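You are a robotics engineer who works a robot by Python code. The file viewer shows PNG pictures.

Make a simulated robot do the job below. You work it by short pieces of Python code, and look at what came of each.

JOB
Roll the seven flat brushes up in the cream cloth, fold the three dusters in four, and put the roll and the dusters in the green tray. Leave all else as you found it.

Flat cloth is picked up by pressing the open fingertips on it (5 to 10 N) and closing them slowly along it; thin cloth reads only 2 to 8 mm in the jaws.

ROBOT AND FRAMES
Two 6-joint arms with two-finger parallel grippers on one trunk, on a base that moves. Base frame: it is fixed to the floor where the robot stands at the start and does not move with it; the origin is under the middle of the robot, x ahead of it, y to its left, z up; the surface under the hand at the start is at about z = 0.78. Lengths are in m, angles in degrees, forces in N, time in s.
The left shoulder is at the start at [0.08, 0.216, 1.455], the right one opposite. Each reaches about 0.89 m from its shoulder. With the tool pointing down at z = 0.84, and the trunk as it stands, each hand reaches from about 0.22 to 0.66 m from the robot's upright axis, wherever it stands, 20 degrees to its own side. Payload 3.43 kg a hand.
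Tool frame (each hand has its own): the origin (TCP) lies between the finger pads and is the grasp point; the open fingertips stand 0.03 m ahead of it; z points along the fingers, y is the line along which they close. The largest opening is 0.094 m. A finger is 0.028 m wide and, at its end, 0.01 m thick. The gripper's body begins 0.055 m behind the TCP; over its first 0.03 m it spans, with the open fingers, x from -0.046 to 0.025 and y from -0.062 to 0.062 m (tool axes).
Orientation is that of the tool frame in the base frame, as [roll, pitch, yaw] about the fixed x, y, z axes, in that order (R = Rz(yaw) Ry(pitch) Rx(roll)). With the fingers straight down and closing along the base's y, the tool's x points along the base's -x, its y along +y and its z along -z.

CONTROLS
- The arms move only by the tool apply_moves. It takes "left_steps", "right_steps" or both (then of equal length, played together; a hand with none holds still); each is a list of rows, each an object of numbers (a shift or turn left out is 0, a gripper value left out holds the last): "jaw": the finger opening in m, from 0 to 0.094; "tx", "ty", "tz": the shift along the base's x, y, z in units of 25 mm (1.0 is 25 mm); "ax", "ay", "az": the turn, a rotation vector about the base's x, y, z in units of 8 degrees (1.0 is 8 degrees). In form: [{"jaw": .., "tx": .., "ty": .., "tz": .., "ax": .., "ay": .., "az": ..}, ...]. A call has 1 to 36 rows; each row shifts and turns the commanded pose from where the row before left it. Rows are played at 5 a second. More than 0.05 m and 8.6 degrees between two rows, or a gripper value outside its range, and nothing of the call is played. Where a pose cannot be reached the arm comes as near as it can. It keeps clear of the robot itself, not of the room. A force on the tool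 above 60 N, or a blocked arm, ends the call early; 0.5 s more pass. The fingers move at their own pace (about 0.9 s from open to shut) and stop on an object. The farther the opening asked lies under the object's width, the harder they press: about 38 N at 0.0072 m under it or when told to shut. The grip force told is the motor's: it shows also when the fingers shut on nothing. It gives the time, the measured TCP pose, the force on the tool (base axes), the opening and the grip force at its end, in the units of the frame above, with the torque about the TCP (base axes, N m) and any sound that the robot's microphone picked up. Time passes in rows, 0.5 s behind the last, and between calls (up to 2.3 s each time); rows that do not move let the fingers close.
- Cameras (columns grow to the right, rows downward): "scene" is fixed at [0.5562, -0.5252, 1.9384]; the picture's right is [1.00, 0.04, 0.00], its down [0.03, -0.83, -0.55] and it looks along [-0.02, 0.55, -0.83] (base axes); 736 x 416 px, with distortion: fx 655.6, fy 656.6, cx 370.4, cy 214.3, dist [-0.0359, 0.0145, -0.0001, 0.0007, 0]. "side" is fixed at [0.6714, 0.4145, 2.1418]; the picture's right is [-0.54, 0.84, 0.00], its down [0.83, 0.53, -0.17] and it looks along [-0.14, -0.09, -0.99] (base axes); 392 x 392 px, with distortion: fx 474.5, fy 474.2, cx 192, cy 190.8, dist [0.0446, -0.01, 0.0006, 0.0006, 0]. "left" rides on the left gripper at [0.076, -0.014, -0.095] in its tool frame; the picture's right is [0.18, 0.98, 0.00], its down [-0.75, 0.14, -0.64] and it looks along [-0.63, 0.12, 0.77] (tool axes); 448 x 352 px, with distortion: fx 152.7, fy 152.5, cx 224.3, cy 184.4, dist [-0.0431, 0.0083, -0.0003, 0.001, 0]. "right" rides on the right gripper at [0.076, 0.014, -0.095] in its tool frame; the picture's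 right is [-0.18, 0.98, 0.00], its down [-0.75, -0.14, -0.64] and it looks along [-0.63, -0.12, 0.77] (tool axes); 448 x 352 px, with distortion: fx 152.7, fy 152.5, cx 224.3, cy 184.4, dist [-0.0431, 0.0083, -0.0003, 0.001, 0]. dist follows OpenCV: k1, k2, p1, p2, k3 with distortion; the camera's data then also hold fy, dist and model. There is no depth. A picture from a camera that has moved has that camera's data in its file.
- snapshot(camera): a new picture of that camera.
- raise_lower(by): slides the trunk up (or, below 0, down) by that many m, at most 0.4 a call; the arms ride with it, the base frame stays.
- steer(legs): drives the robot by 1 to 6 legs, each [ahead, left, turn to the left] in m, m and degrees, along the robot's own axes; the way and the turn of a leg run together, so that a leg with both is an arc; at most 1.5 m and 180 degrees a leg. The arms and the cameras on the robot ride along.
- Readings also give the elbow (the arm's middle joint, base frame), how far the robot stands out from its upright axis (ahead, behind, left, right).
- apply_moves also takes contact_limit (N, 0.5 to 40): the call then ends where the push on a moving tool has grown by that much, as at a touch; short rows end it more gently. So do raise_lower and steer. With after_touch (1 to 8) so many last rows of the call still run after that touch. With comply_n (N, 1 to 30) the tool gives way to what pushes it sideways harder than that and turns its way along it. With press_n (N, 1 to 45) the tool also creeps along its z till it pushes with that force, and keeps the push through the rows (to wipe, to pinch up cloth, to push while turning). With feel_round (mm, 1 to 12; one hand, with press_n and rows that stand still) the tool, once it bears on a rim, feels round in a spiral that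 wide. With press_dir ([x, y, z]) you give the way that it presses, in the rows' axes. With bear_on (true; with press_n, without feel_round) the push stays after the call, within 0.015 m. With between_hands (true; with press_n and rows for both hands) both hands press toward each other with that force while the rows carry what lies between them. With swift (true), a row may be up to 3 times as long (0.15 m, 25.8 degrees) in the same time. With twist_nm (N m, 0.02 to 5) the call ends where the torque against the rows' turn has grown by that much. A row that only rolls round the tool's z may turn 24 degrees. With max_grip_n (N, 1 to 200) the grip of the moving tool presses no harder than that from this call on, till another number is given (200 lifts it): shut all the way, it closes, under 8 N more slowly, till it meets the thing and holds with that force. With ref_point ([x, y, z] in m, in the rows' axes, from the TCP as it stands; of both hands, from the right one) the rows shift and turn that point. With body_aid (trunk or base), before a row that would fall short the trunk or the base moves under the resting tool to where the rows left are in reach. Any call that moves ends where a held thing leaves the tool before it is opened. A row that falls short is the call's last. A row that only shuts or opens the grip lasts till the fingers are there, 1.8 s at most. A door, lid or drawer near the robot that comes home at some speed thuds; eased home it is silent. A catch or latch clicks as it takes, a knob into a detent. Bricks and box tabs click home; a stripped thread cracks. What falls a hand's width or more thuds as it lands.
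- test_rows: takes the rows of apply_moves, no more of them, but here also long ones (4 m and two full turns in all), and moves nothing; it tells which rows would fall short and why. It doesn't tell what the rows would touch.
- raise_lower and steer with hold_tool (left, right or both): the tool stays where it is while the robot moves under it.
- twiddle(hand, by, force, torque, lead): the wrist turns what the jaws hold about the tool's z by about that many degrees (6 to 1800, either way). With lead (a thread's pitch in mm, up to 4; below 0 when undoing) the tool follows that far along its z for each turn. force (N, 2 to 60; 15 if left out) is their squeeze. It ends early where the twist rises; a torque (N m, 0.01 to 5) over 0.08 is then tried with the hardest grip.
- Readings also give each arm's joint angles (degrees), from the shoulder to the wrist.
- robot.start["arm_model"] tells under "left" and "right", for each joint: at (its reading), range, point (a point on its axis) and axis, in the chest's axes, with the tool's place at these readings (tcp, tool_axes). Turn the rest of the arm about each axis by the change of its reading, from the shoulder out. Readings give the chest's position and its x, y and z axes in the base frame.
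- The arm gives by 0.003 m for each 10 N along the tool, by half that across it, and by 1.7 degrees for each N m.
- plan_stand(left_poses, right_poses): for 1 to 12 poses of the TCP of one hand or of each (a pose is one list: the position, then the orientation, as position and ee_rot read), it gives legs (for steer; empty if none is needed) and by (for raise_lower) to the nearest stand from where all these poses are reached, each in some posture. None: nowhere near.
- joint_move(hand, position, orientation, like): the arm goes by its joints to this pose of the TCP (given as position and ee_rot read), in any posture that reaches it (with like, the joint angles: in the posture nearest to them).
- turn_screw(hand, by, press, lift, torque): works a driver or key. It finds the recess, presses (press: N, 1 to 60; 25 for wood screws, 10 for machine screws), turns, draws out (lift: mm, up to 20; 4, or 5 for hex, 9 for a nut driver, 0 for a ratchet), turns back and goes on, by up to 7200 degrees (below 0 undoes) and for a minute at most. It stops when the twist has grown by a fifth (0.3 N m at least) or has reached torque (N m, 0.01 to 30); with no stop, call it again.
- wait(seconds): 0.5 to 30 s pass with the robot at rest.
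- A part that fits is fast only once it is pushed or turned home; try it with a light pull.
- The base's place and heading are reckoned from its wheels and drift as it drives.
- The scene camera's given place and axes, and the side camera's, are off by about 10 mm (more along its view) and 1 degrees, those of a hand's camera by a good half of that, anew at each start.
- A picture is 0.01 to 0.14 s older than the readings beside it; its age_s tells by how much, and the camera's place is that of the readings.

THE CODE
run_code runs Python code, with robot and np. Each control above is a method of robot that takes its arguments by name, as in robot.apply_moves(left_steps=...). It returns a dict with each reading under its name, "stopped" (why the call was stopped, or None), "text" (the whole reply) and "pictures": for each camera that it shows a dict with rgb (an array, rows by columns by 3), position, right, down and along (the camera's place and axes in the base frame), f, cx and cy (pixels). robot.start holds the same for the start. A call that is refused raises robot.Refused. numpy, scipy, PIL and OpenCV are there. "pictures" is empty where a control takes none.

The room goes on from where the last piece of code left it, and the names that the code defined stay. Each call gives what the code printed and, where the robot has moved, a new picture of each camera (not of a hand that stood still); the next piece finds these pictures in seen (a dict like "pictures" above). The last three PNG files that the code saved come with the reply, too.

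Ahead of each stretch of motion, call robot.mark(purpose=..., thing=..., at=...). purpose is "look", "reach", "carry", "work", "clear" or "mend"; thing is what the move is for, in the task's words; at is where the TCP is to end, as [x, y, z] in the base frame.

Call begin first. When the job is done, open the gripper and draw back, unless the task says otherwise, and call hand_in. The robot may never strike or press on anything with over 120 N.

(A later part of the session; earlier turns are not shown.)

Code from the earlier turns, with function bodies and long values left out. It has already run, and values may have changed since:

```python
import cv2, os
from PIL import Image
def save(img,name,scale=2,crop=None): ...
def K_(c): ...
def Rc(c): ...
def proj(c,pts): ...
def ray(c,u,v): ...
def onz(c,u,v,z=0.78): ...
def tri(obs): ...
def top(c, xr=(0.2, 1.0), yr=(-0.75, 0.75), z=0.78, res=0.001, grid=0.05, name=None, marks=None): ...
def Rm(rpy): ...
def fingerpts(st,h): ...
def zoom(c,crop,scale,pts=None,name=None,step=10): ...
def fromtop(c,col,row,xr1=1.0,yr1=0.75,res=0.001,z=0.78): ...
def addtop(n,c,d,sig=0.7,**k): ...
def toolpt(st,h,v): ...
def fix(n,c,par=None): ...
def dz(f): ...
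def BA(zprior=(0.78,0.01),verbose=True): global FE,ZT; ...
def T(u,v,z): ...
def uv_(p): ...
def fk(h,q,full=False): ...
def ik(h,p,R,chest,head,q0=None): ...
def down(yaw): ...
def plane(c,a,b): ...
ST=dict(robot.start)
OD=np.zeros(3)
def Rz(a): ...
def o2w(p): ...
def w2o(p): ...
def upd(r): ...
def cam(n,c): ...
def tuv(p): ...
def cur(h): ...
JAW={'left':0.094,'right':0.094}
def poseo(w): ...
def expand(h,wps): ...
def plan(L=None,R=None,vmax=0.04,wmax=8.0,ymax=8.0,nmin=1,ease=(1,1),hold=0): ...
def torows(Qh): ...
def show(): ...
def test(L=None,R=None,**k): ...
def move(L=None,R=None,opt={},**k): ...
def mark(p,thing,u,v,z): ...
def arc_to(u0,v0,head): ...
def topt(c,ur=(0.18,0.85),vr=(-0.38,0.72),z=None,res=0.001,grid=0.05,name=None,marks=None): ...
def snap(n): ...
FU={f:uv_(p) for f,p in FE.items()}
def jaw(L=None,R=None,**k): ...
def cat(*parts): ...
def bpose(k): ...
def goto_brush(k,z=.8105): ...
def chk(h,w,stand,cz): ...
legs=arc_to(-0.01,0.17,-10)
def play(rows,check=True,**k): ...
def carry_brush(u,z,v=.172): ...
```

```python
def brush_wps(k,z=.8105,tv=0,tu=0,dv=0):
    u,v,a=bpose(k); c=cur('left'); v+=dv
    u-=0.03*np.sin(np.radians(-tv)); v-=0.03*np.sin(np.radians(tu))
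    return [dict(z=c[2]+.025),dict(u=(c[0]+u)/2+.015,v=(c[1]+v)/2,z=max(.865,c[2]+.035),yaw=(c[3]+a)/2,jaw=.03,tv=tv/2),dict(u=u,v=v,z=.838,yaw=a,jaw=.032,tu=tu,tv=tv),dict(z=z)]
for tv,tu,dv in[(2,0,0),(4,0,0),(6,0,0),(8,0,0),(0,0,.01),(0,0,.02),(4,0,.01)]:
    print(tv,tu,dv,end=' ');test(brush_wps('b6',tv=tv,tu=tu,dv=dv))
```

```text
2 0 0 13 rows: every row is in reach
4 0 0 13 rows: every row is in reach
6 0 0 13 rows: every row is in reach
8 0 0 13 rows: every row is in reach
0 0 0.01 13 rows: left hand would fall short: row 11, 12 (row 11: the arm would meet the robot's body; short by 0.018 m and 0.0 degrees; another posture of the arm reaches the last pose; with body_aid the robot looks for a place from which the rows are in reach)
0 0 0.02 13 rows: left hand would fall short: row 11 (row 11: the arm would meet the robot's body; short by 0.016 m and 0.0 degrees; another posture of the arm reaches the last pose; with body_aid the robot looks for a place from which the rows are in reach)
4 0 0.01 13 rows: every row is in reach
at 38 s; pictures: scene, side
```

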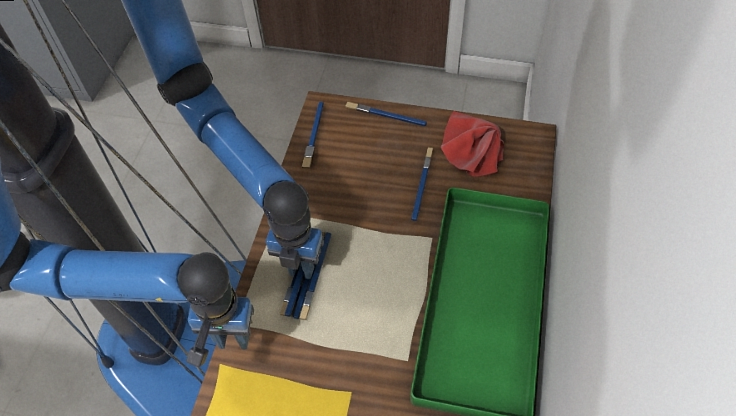

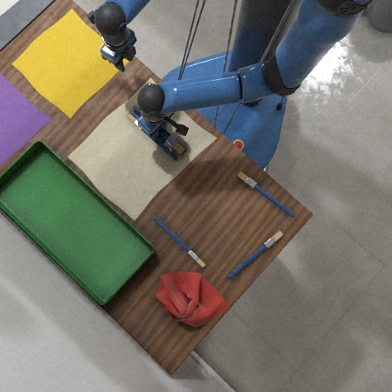

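```python
mark('reach','flat brush',.271,.532,.811)
move(brush_wps('b6',z=.8115,tv=4));show()
topt(snap('scene'),ur=(0.2,0.42),vr=(-0.02,0.36),res=0.0004,z=ZT+.015,name='a.png');
carry_brush(.364,.830,v=.171)
goto_brush('b2');show()
topt(snap('scene'),ur=(0.2,0.42),vr=(-0.02,0.36),res=0.0004,z=ZT+.015,name='b.png');
```

```text
left uvz [0.2719 0.5325 0.8119] ori [94.6  0.2  4.1] gap 0.03 grip 0.1 F [-0.3, -1.0, 1.1] q [34, -14, 0, 99, -2, -89, -119]
right uvz [ 0.2784 -0.0218  0.88  ] ori [279.9   0.    0.3] gap 0.0293 grip 0.1 F [0.5, 0.0, 1.4] q [-6, -24, 0, 119, 0, -96, -93]
chest z 1.4394 t 40.9 stopped None
gap 0.011 [-1.2, -0.8, 0.3]
at [ 0.3645  0.1707  0.8298 89.8999  0.0998 -0.1002  0.    ] [0.2, -1.5, 1.2]
left uvz [0.5395 0.4414 0.8101] ori [89.8 -0.1  0. ] gap 0.0312 grip 0.1 F [0.1, -0.4, 0.0] q [6, 22, 0, 56, 0, -78, -97]
right uvz [ 0.2783 -0.0219  0.8801] ori [279.9   0.    0.3] gap 0.0293 grip 0.1 F [0.6, -1.3, 1.0] q [-6, -24, 0, 119, 0, -96, -93]
chest z 1.4394 t 48.8 stopped None
at 49 s; pictures: scene, left, side, a.png, b.png
```

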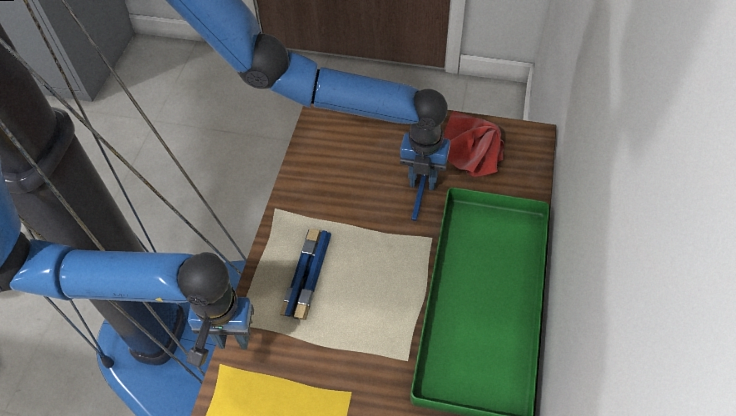

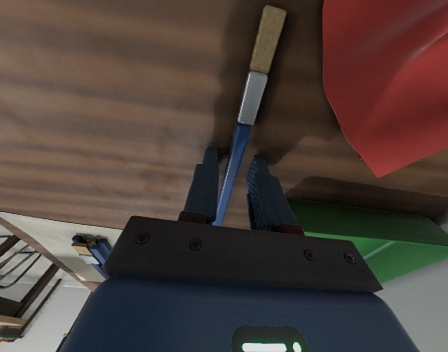

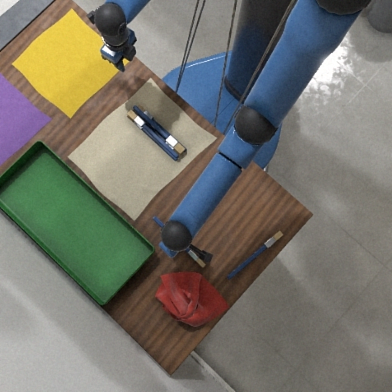

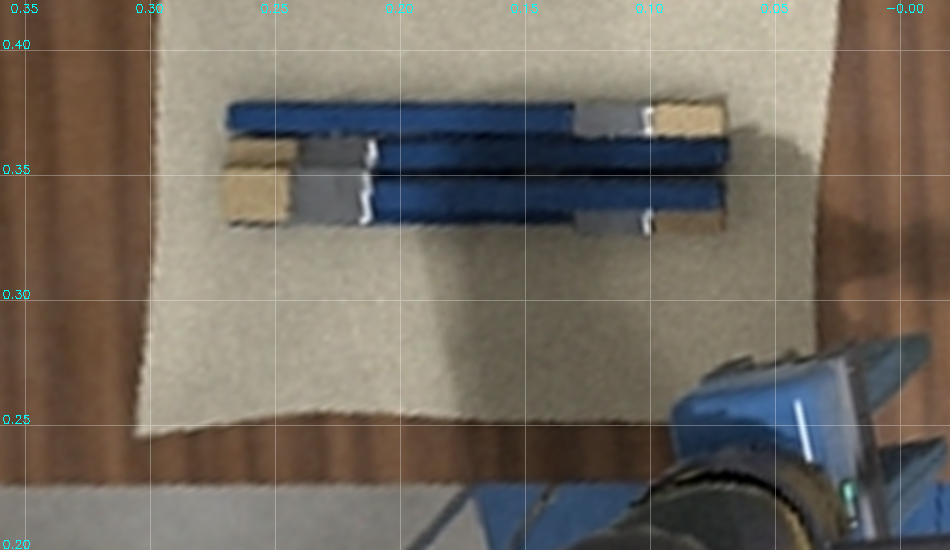

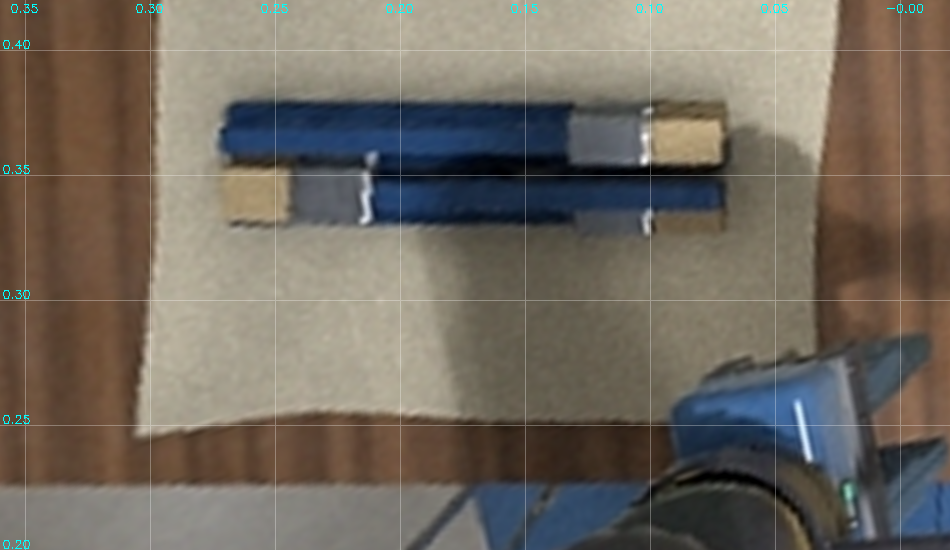

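```python
carry_brush(.363,.833,v=.171)
goto_brush('b4');show()
topt(snap('scene'),ur=(0.2,0.42),vr=(-0.02,0.36),res=0.0004,z=ZT+.022,name='a.png');
carry_brush(.343,.839,v=.171)
topt(snap('scene'),ur=(0.2,0.42),vr=(-0.02,0.36),res=0.0004,z=ZT+.022,name='b.png');
```

```text
gap 0.011 [-0.3, -0.7, 0.6]
at [ 0.3632  0.171   0.8329 89.8    -0.0003 -0.1     0.    ] [-0.1, -0.5, 1.1]
left uvz [0.4201 0.6246 0.811 ] ori [173.    0.    0.1] gap 0.0319 grip 0.1 F [0.1, -1.1, 1.5] q [34, 12, 0, 70, 0, -83, -41]
right uvz [ 0.2784 -0.0219  0.88  ] ori [279.9   0.    0.3] gap 0.0293 grip 0.0 F [0.7, -1.2, 0.9] q [-6, -24, 0, 119, 0, -96, -93]
chest z 1.4394 t 57.1 stopped None
gap 0.011 [-0.5, -0.4, 0.5]
at [ 0.3431  0.1705  0.8393 89.9    -0.2     0.0003  0.    ] [0.2, -1.9, 0.5]
at 63 s; pictures: scene, left, side, a.png, b.png
```

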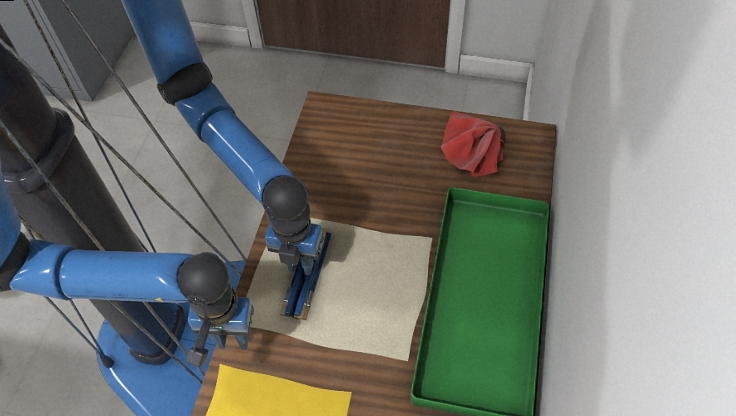

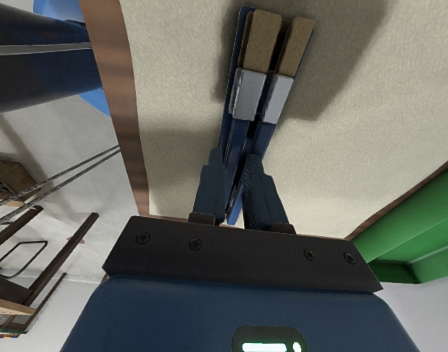

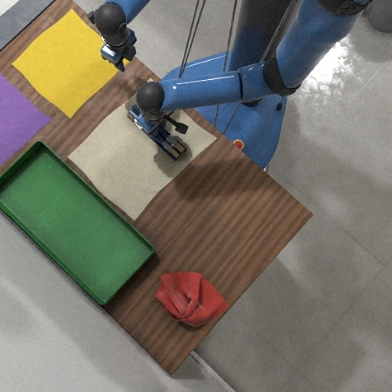

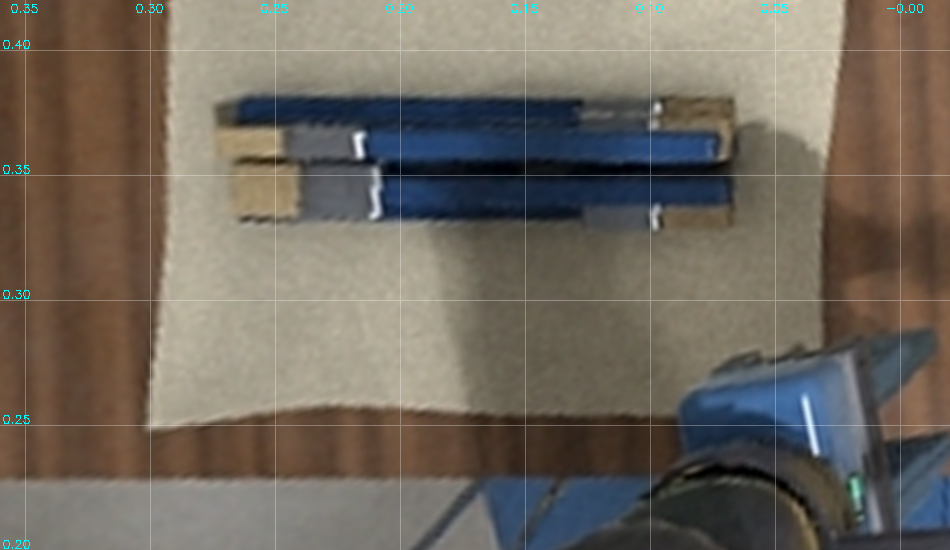

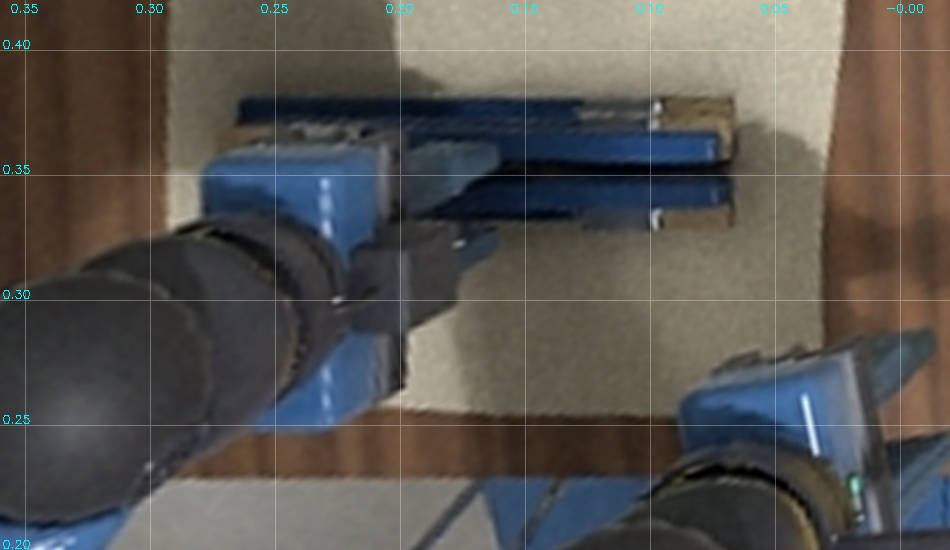

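```python
mark('reach','cream cloth front edge',.265,.247,.81)
move([dict(z=.862),dict(u=.29,v=.225,z=.86,jaw=.024),dict(u=.265,v=.247,z=.835,yaw=90,tu=0,tv=0),dict(z=.816)],
     [dict(v=-.01),dict(u=.268,v=.06,z=.86,yaw=273,jaw=.024),dict(u=.265,v=.097,z=.835,yaw=270,tu=0,tv=0),dict(z=.816)]);show()
topt(snap('left'),ur=(0.2,0.42),vr=(0.15,0.36),res=0.00025,z=ZT+.003,name='a.png',grid=.01)
topt(snap('right'),ur=(0.2,0.42),vr=(-0.02,0.19),res=0.00025,z=ZT+.003,name='b.png',grid=.01);
```

```text
left uvz [0.2654 0.2477 0.816 ] ori [89.9 -0.2  0. ] gap 0.022 grip 0.1 F [-1.0, -0.6, 1.4] q [-35, -18, 0, 103, 0, -85, -55]
right uvz [0.2649 0.0968 0.8165] ori [269.9   0.    0. ] gap 0.0239 grip 0.1 F [1.0, -0.9, 1.4] q [-36, -18, 0, 103, 0, -86, -53]
chest z 1.4394 t 64.7 stopped None
at 65 s; pictures: scene, right, left, side, a.png, b.png
```

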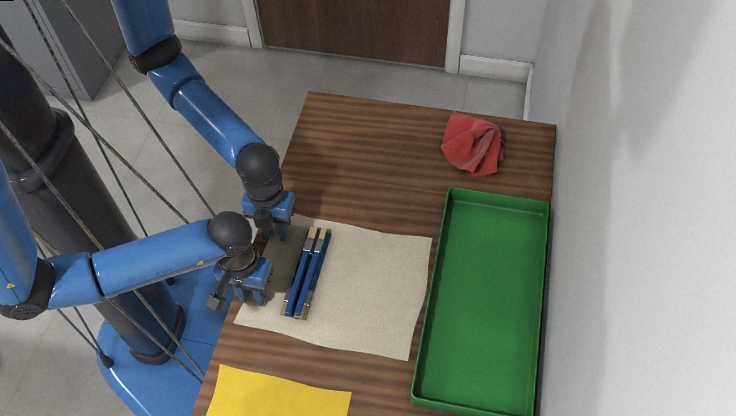

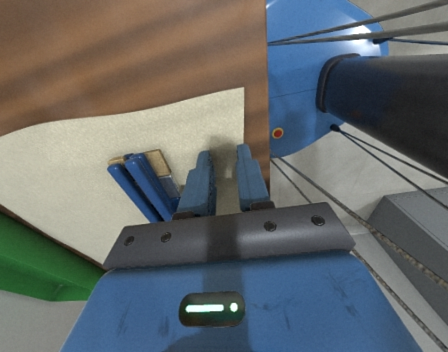

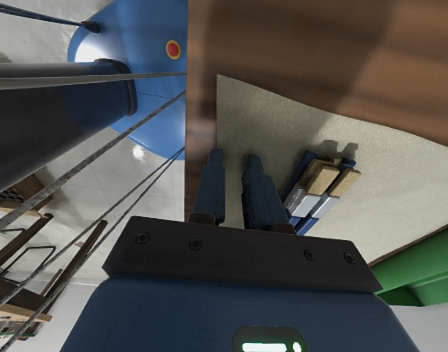

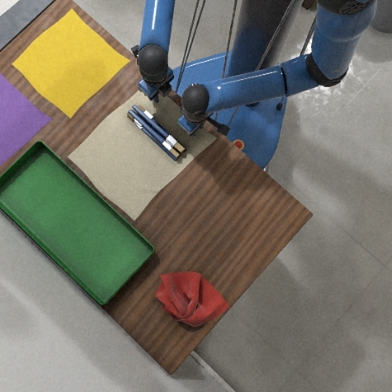

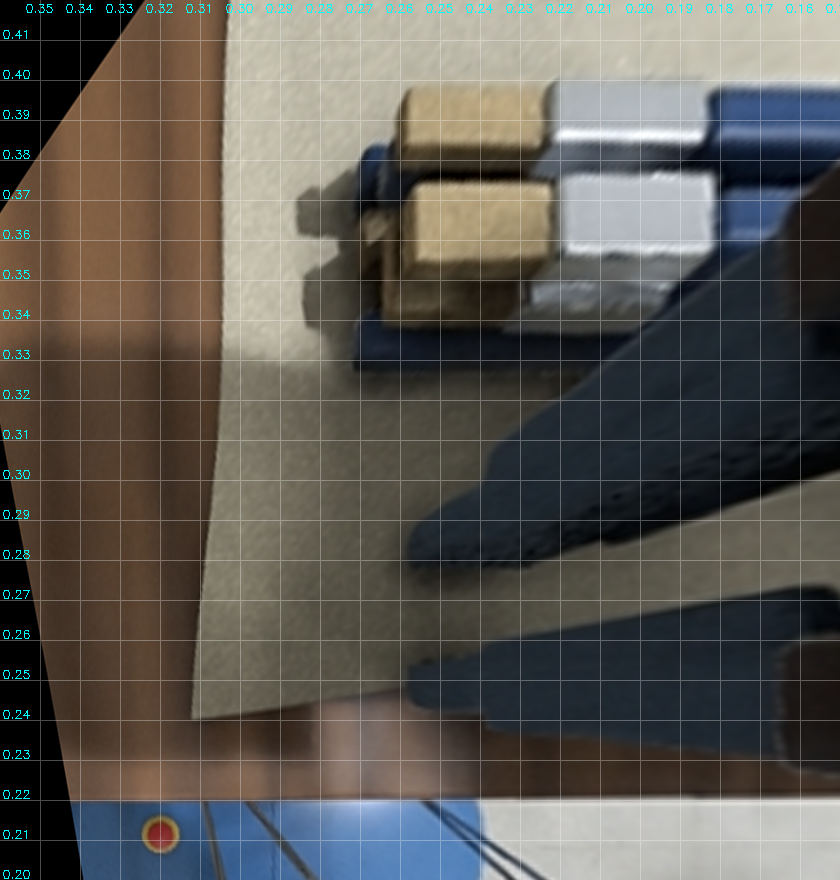

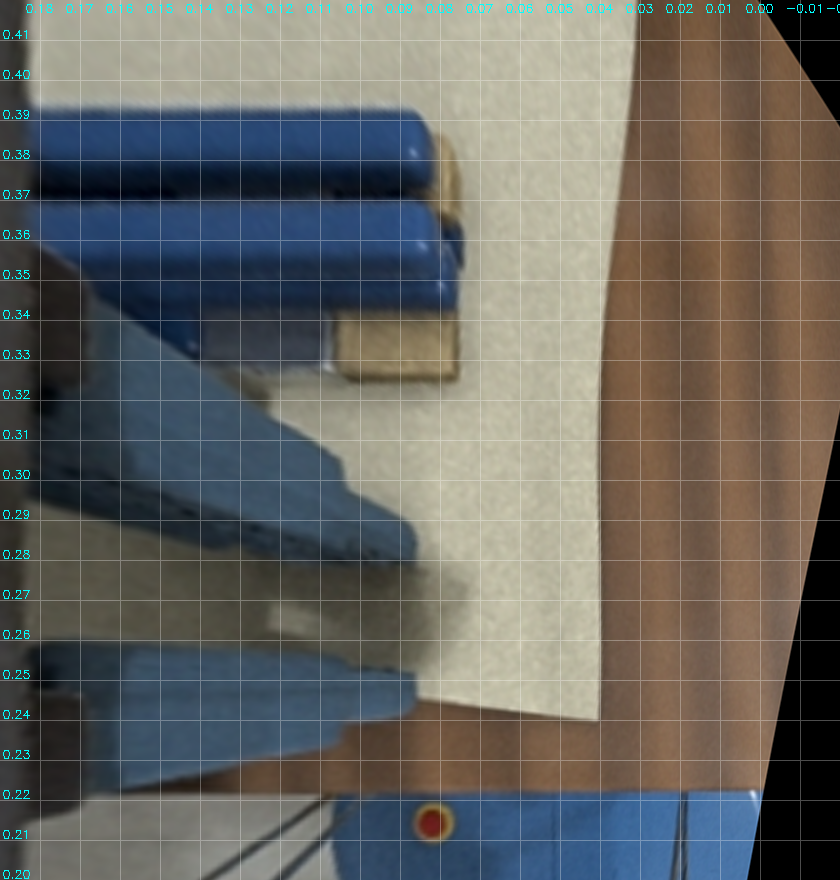

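```python
def pinch_rows(h,shift=(0,0),wait=5,step=.005):
    g=ST[h+'_finger_gap']; js=[]
    x=g-step
    while x>0.0115: js.append(x); x-=step
    rows=[{'tx':0.0} for _ in range(wait)]
    d=Rz(-OD[2])@T(shift[0],shift[1],0)/0.025; prev=g
    for j in js+[0.006,0.0]:
        f=(prev-j)/g; prev=j
        rows.append(dict(tx=float(d[0]*f),ty=float(d[1]*f),jaw=float(j if j>0.0115 else 0.0)))
    return rows+[{'jaw':0.0},{'jaw':0.0}]
def pinch(L=None,R=None,force=7,**k):
    rows={h:pinch_rows(h,s,**k) for h,s in(('left',L),('right',R)) if s is not None}
    n=max(len(x) for x in rows.values())
    for x in rows.values(): x+=[{'jaw':0.0}]*(n-len(x))
    return play(rows,check=False,press_n=force,max_grip_n=200)
mark('work','cream cloth front edge',.275,.247,.81)
pinch((.009,0),(.009,0));show()
def closeups(name='a.png',crop=(124,40,324,240),s=4):
    ims=[cv2.resize(snap(h)['rgb'][crop[1]:crop[3],crop[0]:crop[2]],None,fx=s,fy=s,interpolation=cv2.INTER_CUBIC) for h in('left','right')]
    im=np.hstack(ims); im=(255*(im/255.)**0.7).astype(np.uint8)
    Image.fromarray(im).save(name)
closeups()
```

```text
left uvz [0.2736 0.247  0.8116] ori [89.7 -0.2  0.2] gap 0.0 grip 29.1 F [-1.5, -0.5, 6.7] q [-34, -16, 0, 101, 0, -85, -56]
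right uvz [0.2736 0.0976 0.8115] ori [270.    0.2   0.1] gap 0.0027 grip 7.0 F [-0.7, 0.4, 6.6] q [-35, -16, 0, 101, 0, -85, -55]
chest z 1.4394 t 67.1 stopped None
at 67 s; pictures: scene, right, left, side, a.png
```

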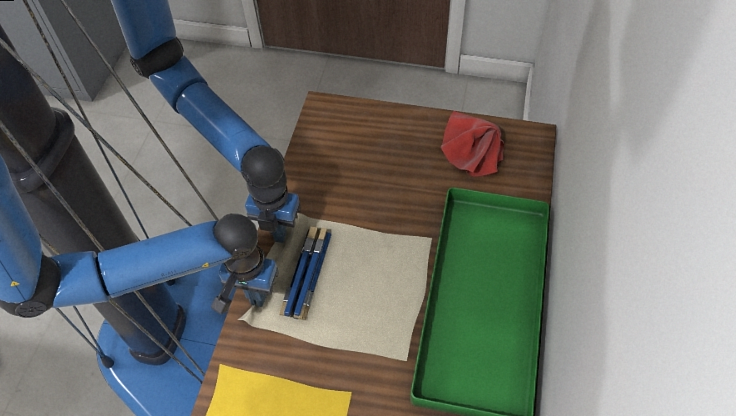

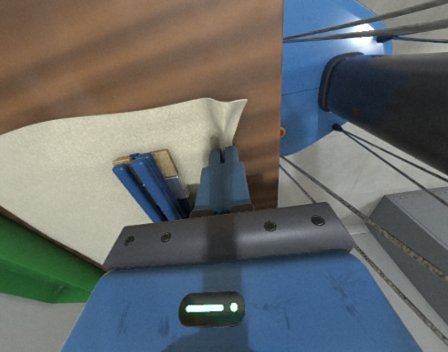

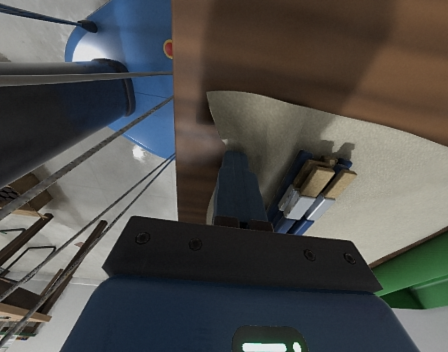

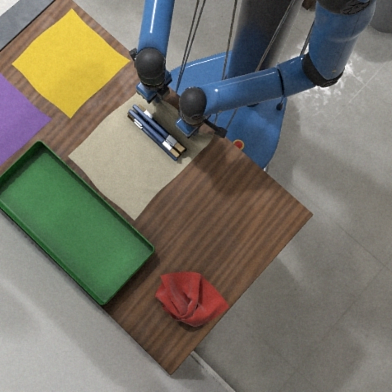

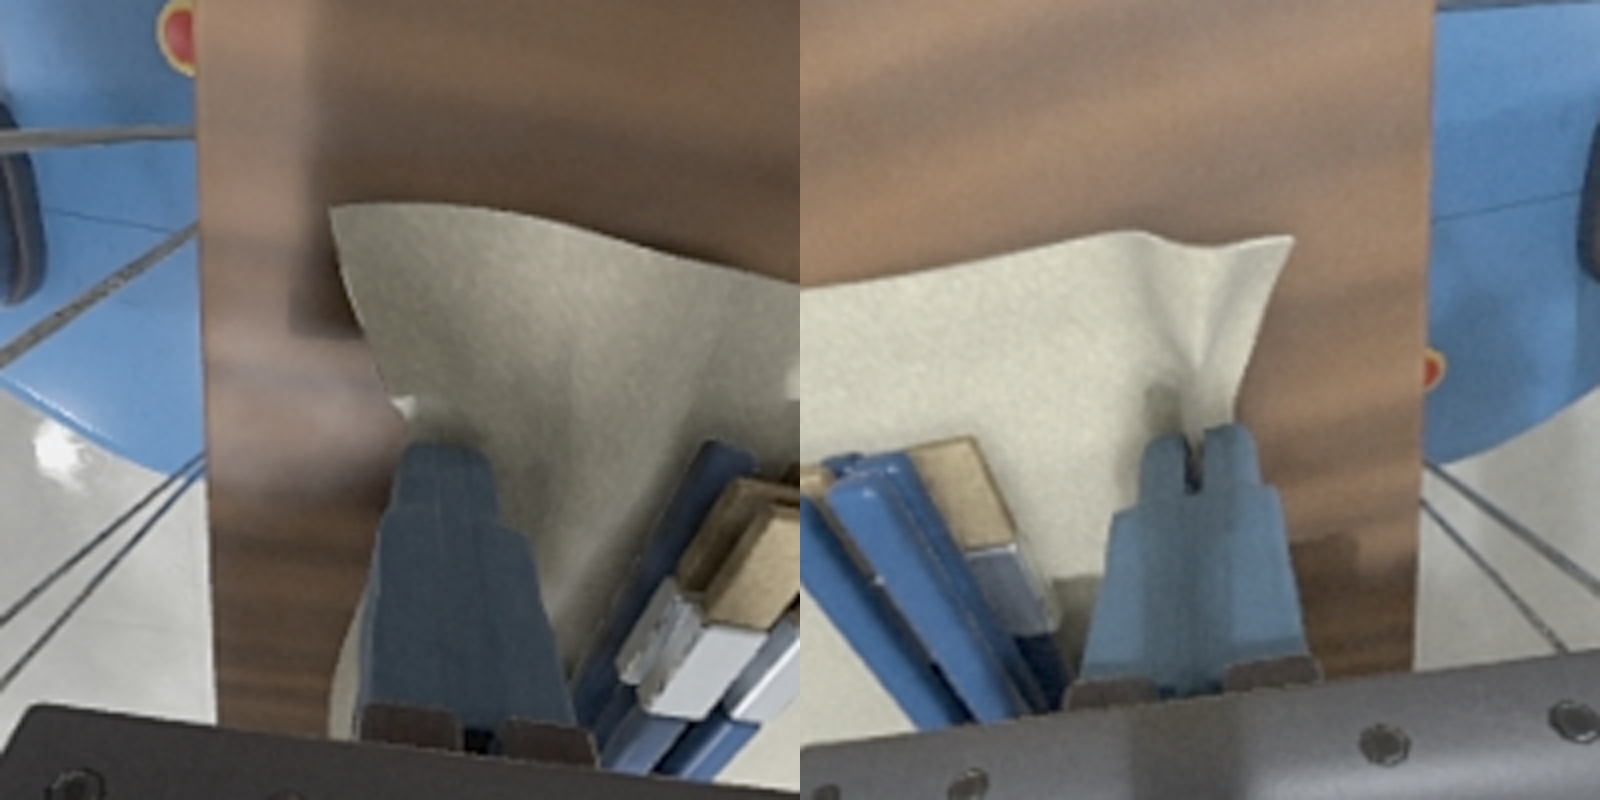

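```python
mark('mend','cream cloth front edge',.27,.247,.81)
move([dict(z=.822),dict(z=.826,u=.272,jaw=.034)],hold=1);show()
closeups()
topt(snap('left'),ur=(0.2,0.42),vr=(0.15,0.36),res=0.00025,z=ZT+.003,name='b.png',grid=.01);
```

```text
left uvz [0.2731 0.2476 0.8237] ori [90.2 -0.2  0.1] gap 0.0338 grip 0.1 F [-0.9, -0.9, 0.9] q [-34, -17, 0, 104, 0, -87, -56]
right uvz [0.2739 0.0976 0.8115] ori [270.    0.2   0.1] gap 0.0027 grip 6.8 F [-0.3, 0.4, 6.1] q [-35, -16, 0, 101, 0, -85, -55]
chest z 1.4394 t 68.6 stopped None
at 69 s; pictures: scene, left, side, a.png, b.png
```

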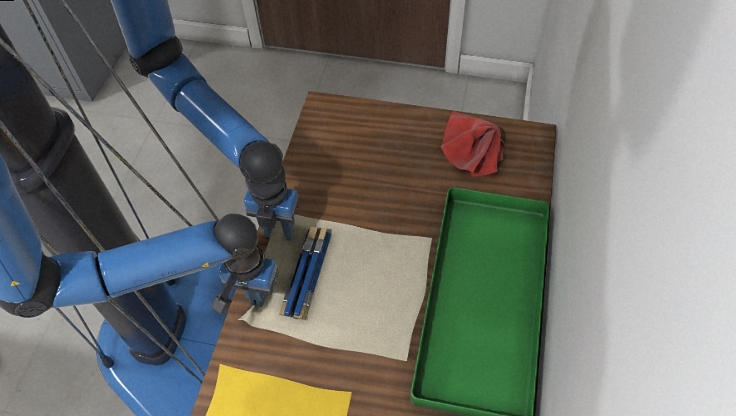

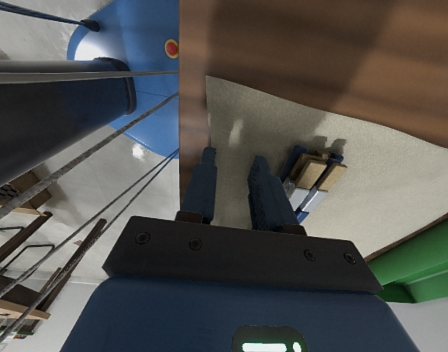

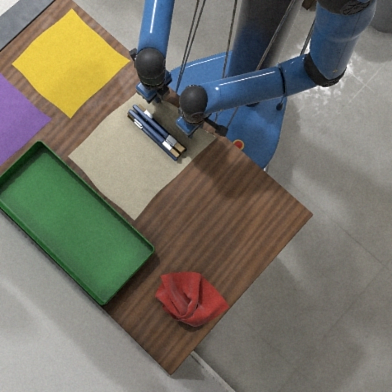

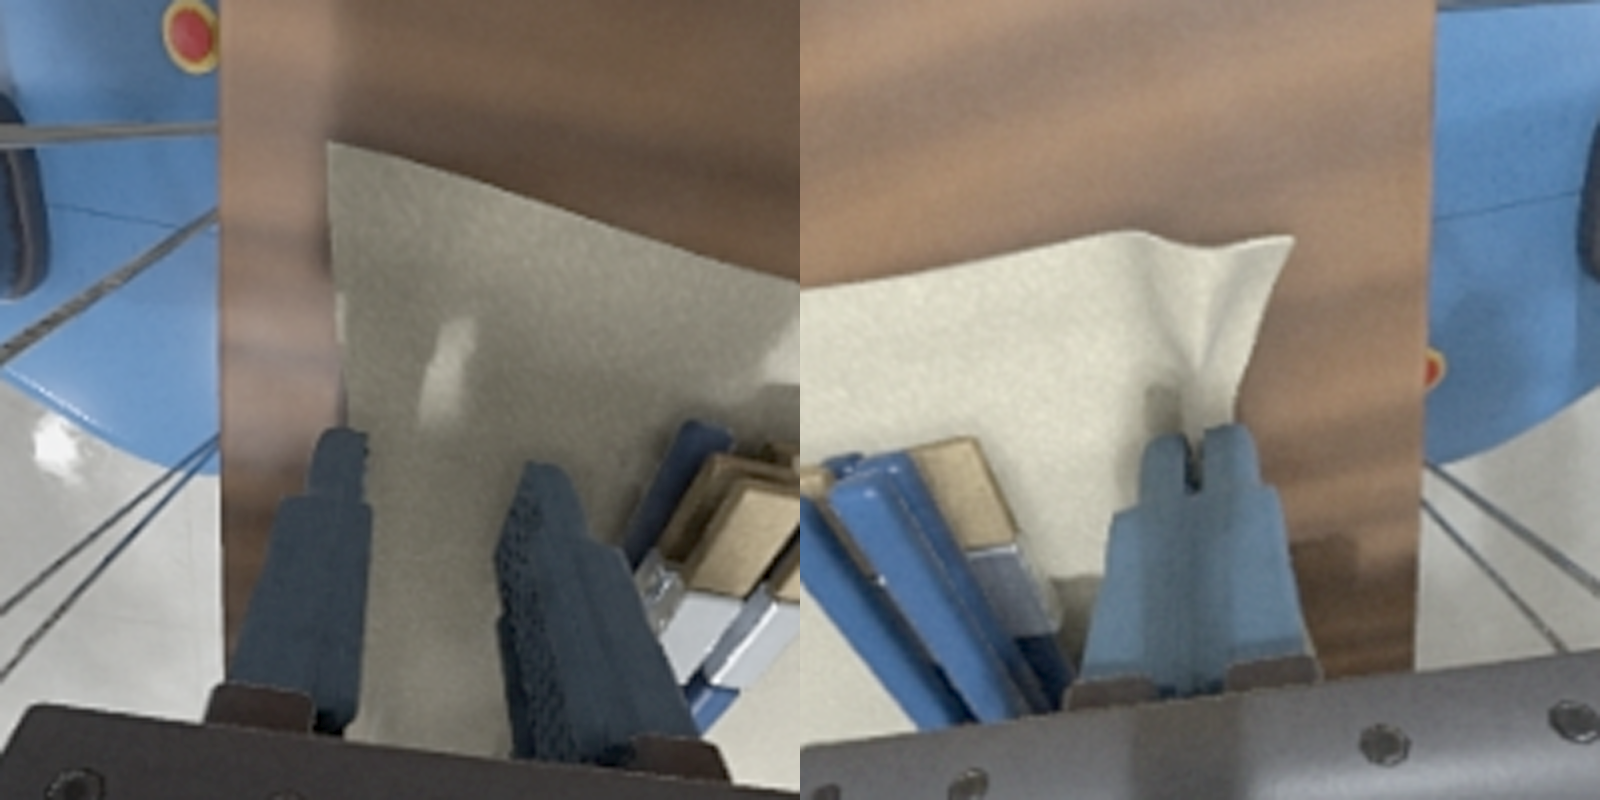

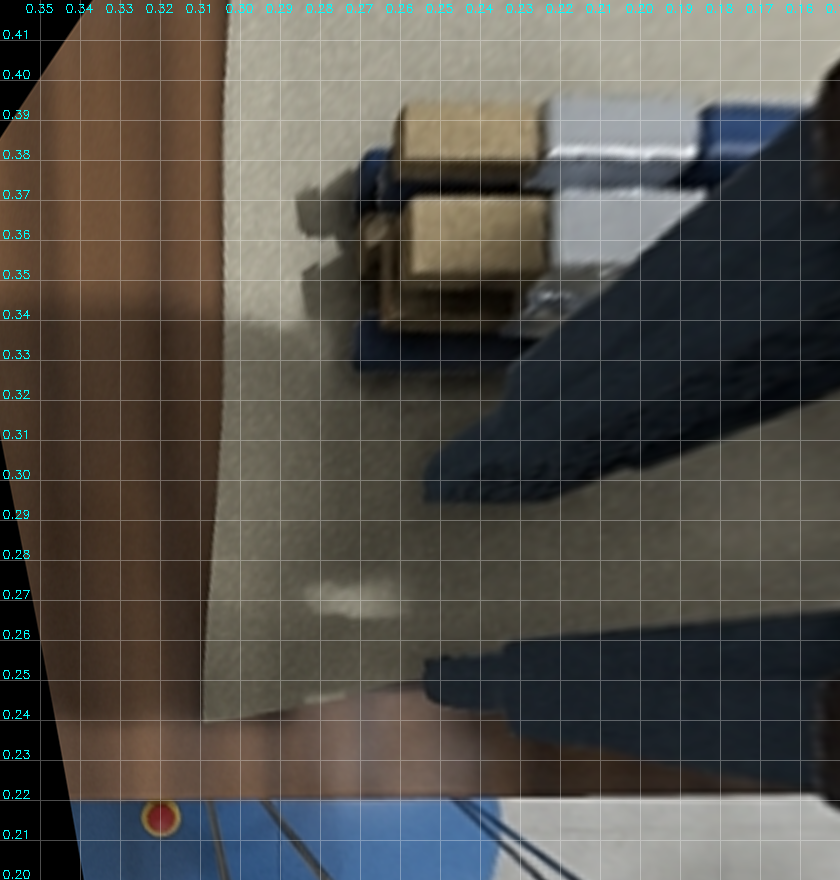

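```python
move([dict(u=.274,v=.247,z=.814,tv=.5,tu=0,yaw=90)])
pinch((.003,0),None,force=8,wait=4);show()
closeups()
```

```text
left uvz [0.2766 0.2461 0.8114] ori [89.7  0.   0.1] gap 0.0076 grip 14.7 F [-1.1, -0.7, 8.2] q [-34, -16, 0, 101, 0, -85, -56]
right uvz [0.2738 0.0975 0.8115] ori [270.    0.2   0.1] gap 0.0027 grip 6.8 F [0.4, 0.2, 6.0] q [-35, -16, 0, 101, 0, -85, -55]
chest z 1.4394 t 77.5 stopped None
at 78 s; pictures: scene, left, side, a.png
```

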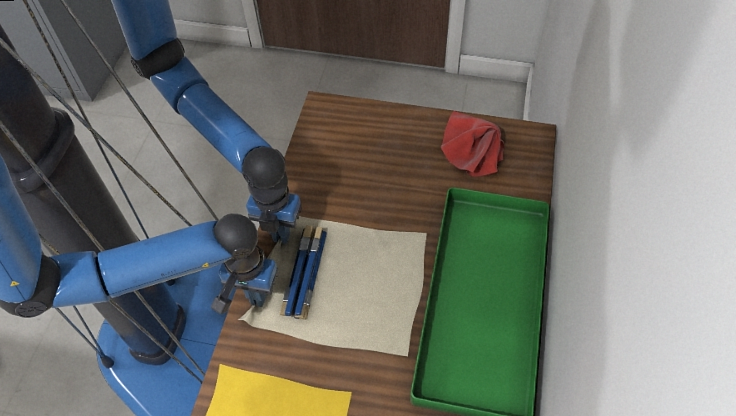

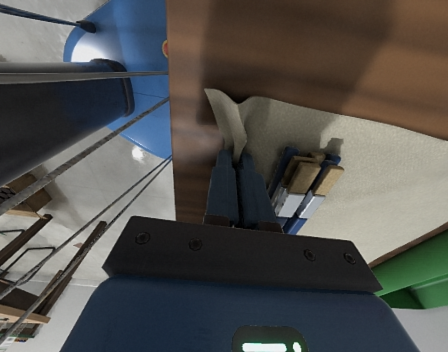

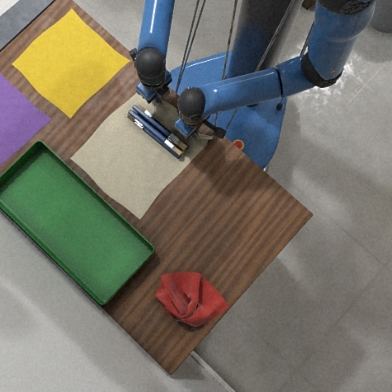

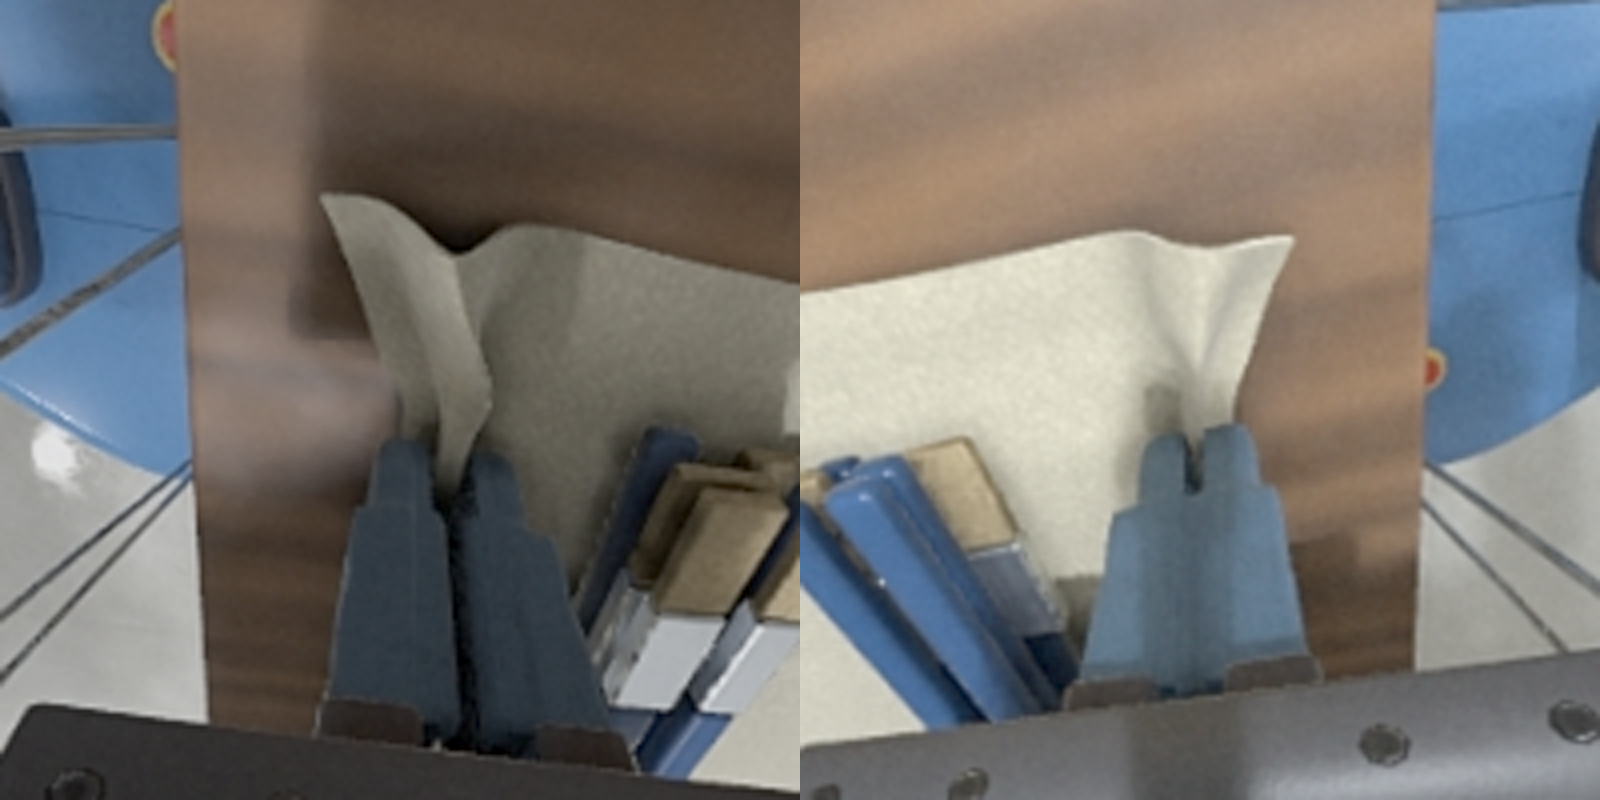

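```python
mark('work','cream cloth rolled over the brushes',.33,.247,.86)
move([dict(u=.283,z=.832),dict(u=.30,z=.848),dict(u=.326,z=.857,tv=0)],[dict(u=.281,z=.835),dict(u=.299,z=.853),dict(u=.326,z=.863)],vmax=.012);show()
closeups()
zoom(snap('scene'),(200,170,460,380),5,name='b.png',step=20);
```

```text
left uvz [0.326  0.2466 0.8543] ori [89.6  0.   0.2] gap 0.0076 grip 14.6 F [0.3, 0.2, 0.1] q [-29, -10, 0, 104, 0, -94, -62]
right uvz [0.3262 0.0968 0.8612] ori [270.    0.1   0.2] gap 0.0027 grip 6.8 F [-0.8, 0.3, -0.6] q [-29, -10, 0, 105, 0, -95, -61]
chest z 1.4394 t 79.7 stopped None
at 80 s; pictures: scene, right, left, side, a.png, b.png
```

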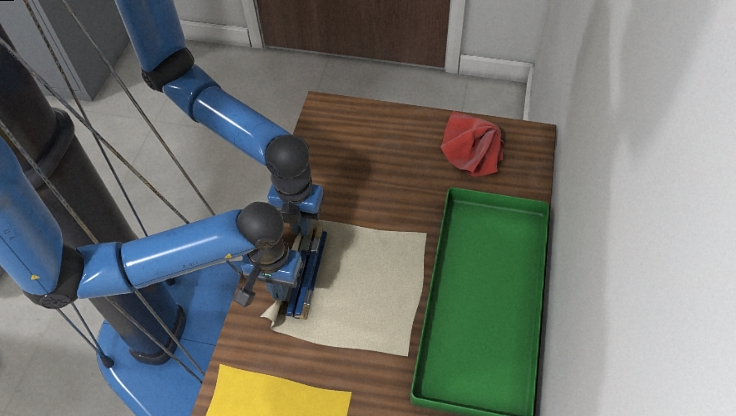

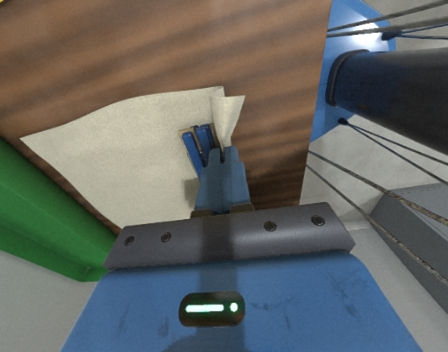

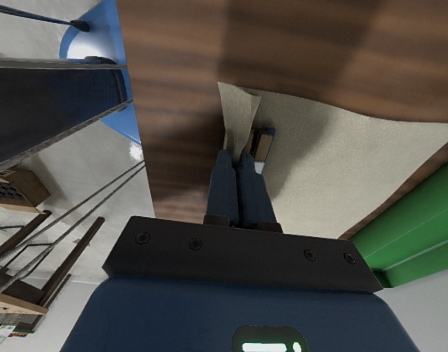

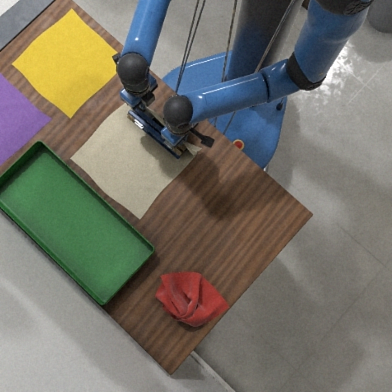

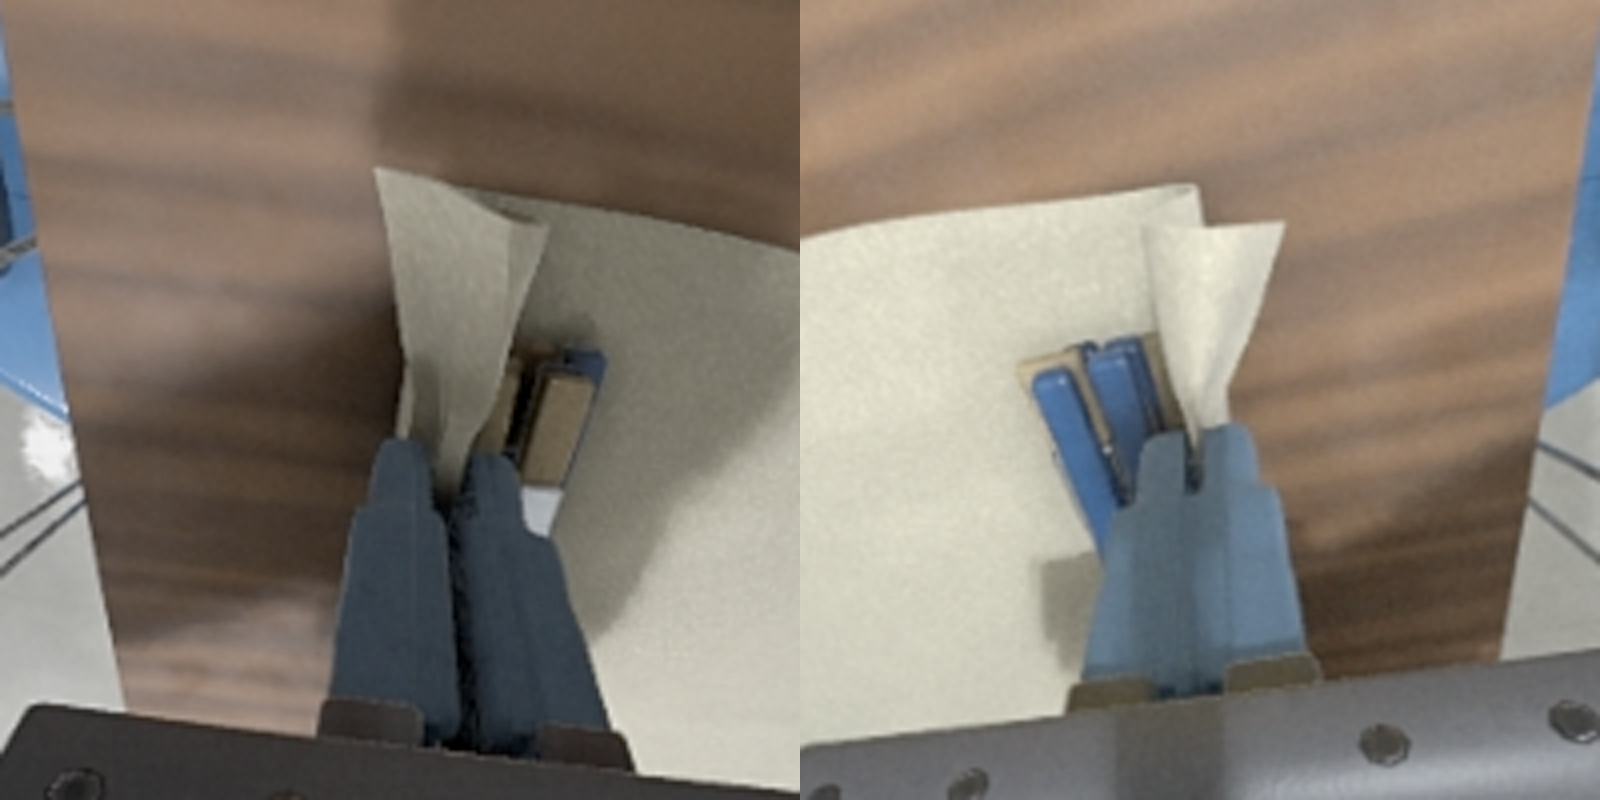

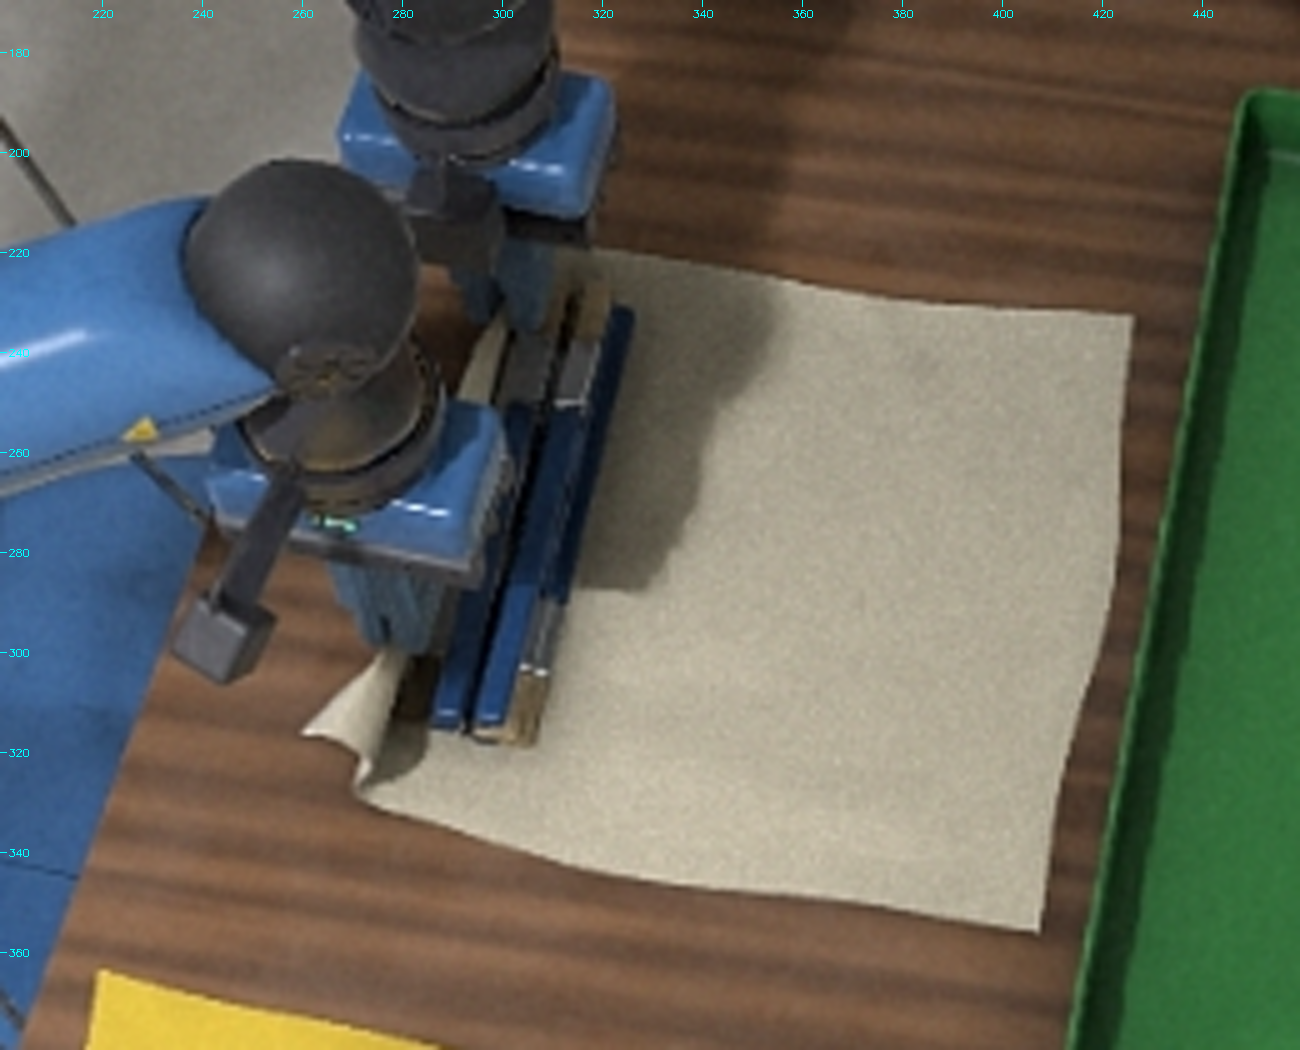

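```python
move([dict(u=.345,z=.873),dict(u=.365,z=.882)],[dict(u=.345,z=.881),dict(u=.365,z=.890)],vmax=.008);show()
closeups()
zoom(snap('scene'),(200,170,460,380),5,name='b.png',step=20);
```

```text
left uvz [0.3655 0.2464 0.8815] ori [89.6  0.   0.2] gap 0.0076 grip 13.8 F [-0.3, -1.1, -0.8] q [-26, -4, 0, 103, 0, -99, -65]
right uvz [0.365  0.0971 0.8898] ori [270.    0.1   0.2] gap 0.0027 grip 6.9 F [0.9, 0.6, 0.6] q [-26, -5, 0, 105, 0, -100, -64]
chest z 1.4394 t 81.6 stopped None
at 82 s; pictures: scene, right, left, side, a.png, b.png
```

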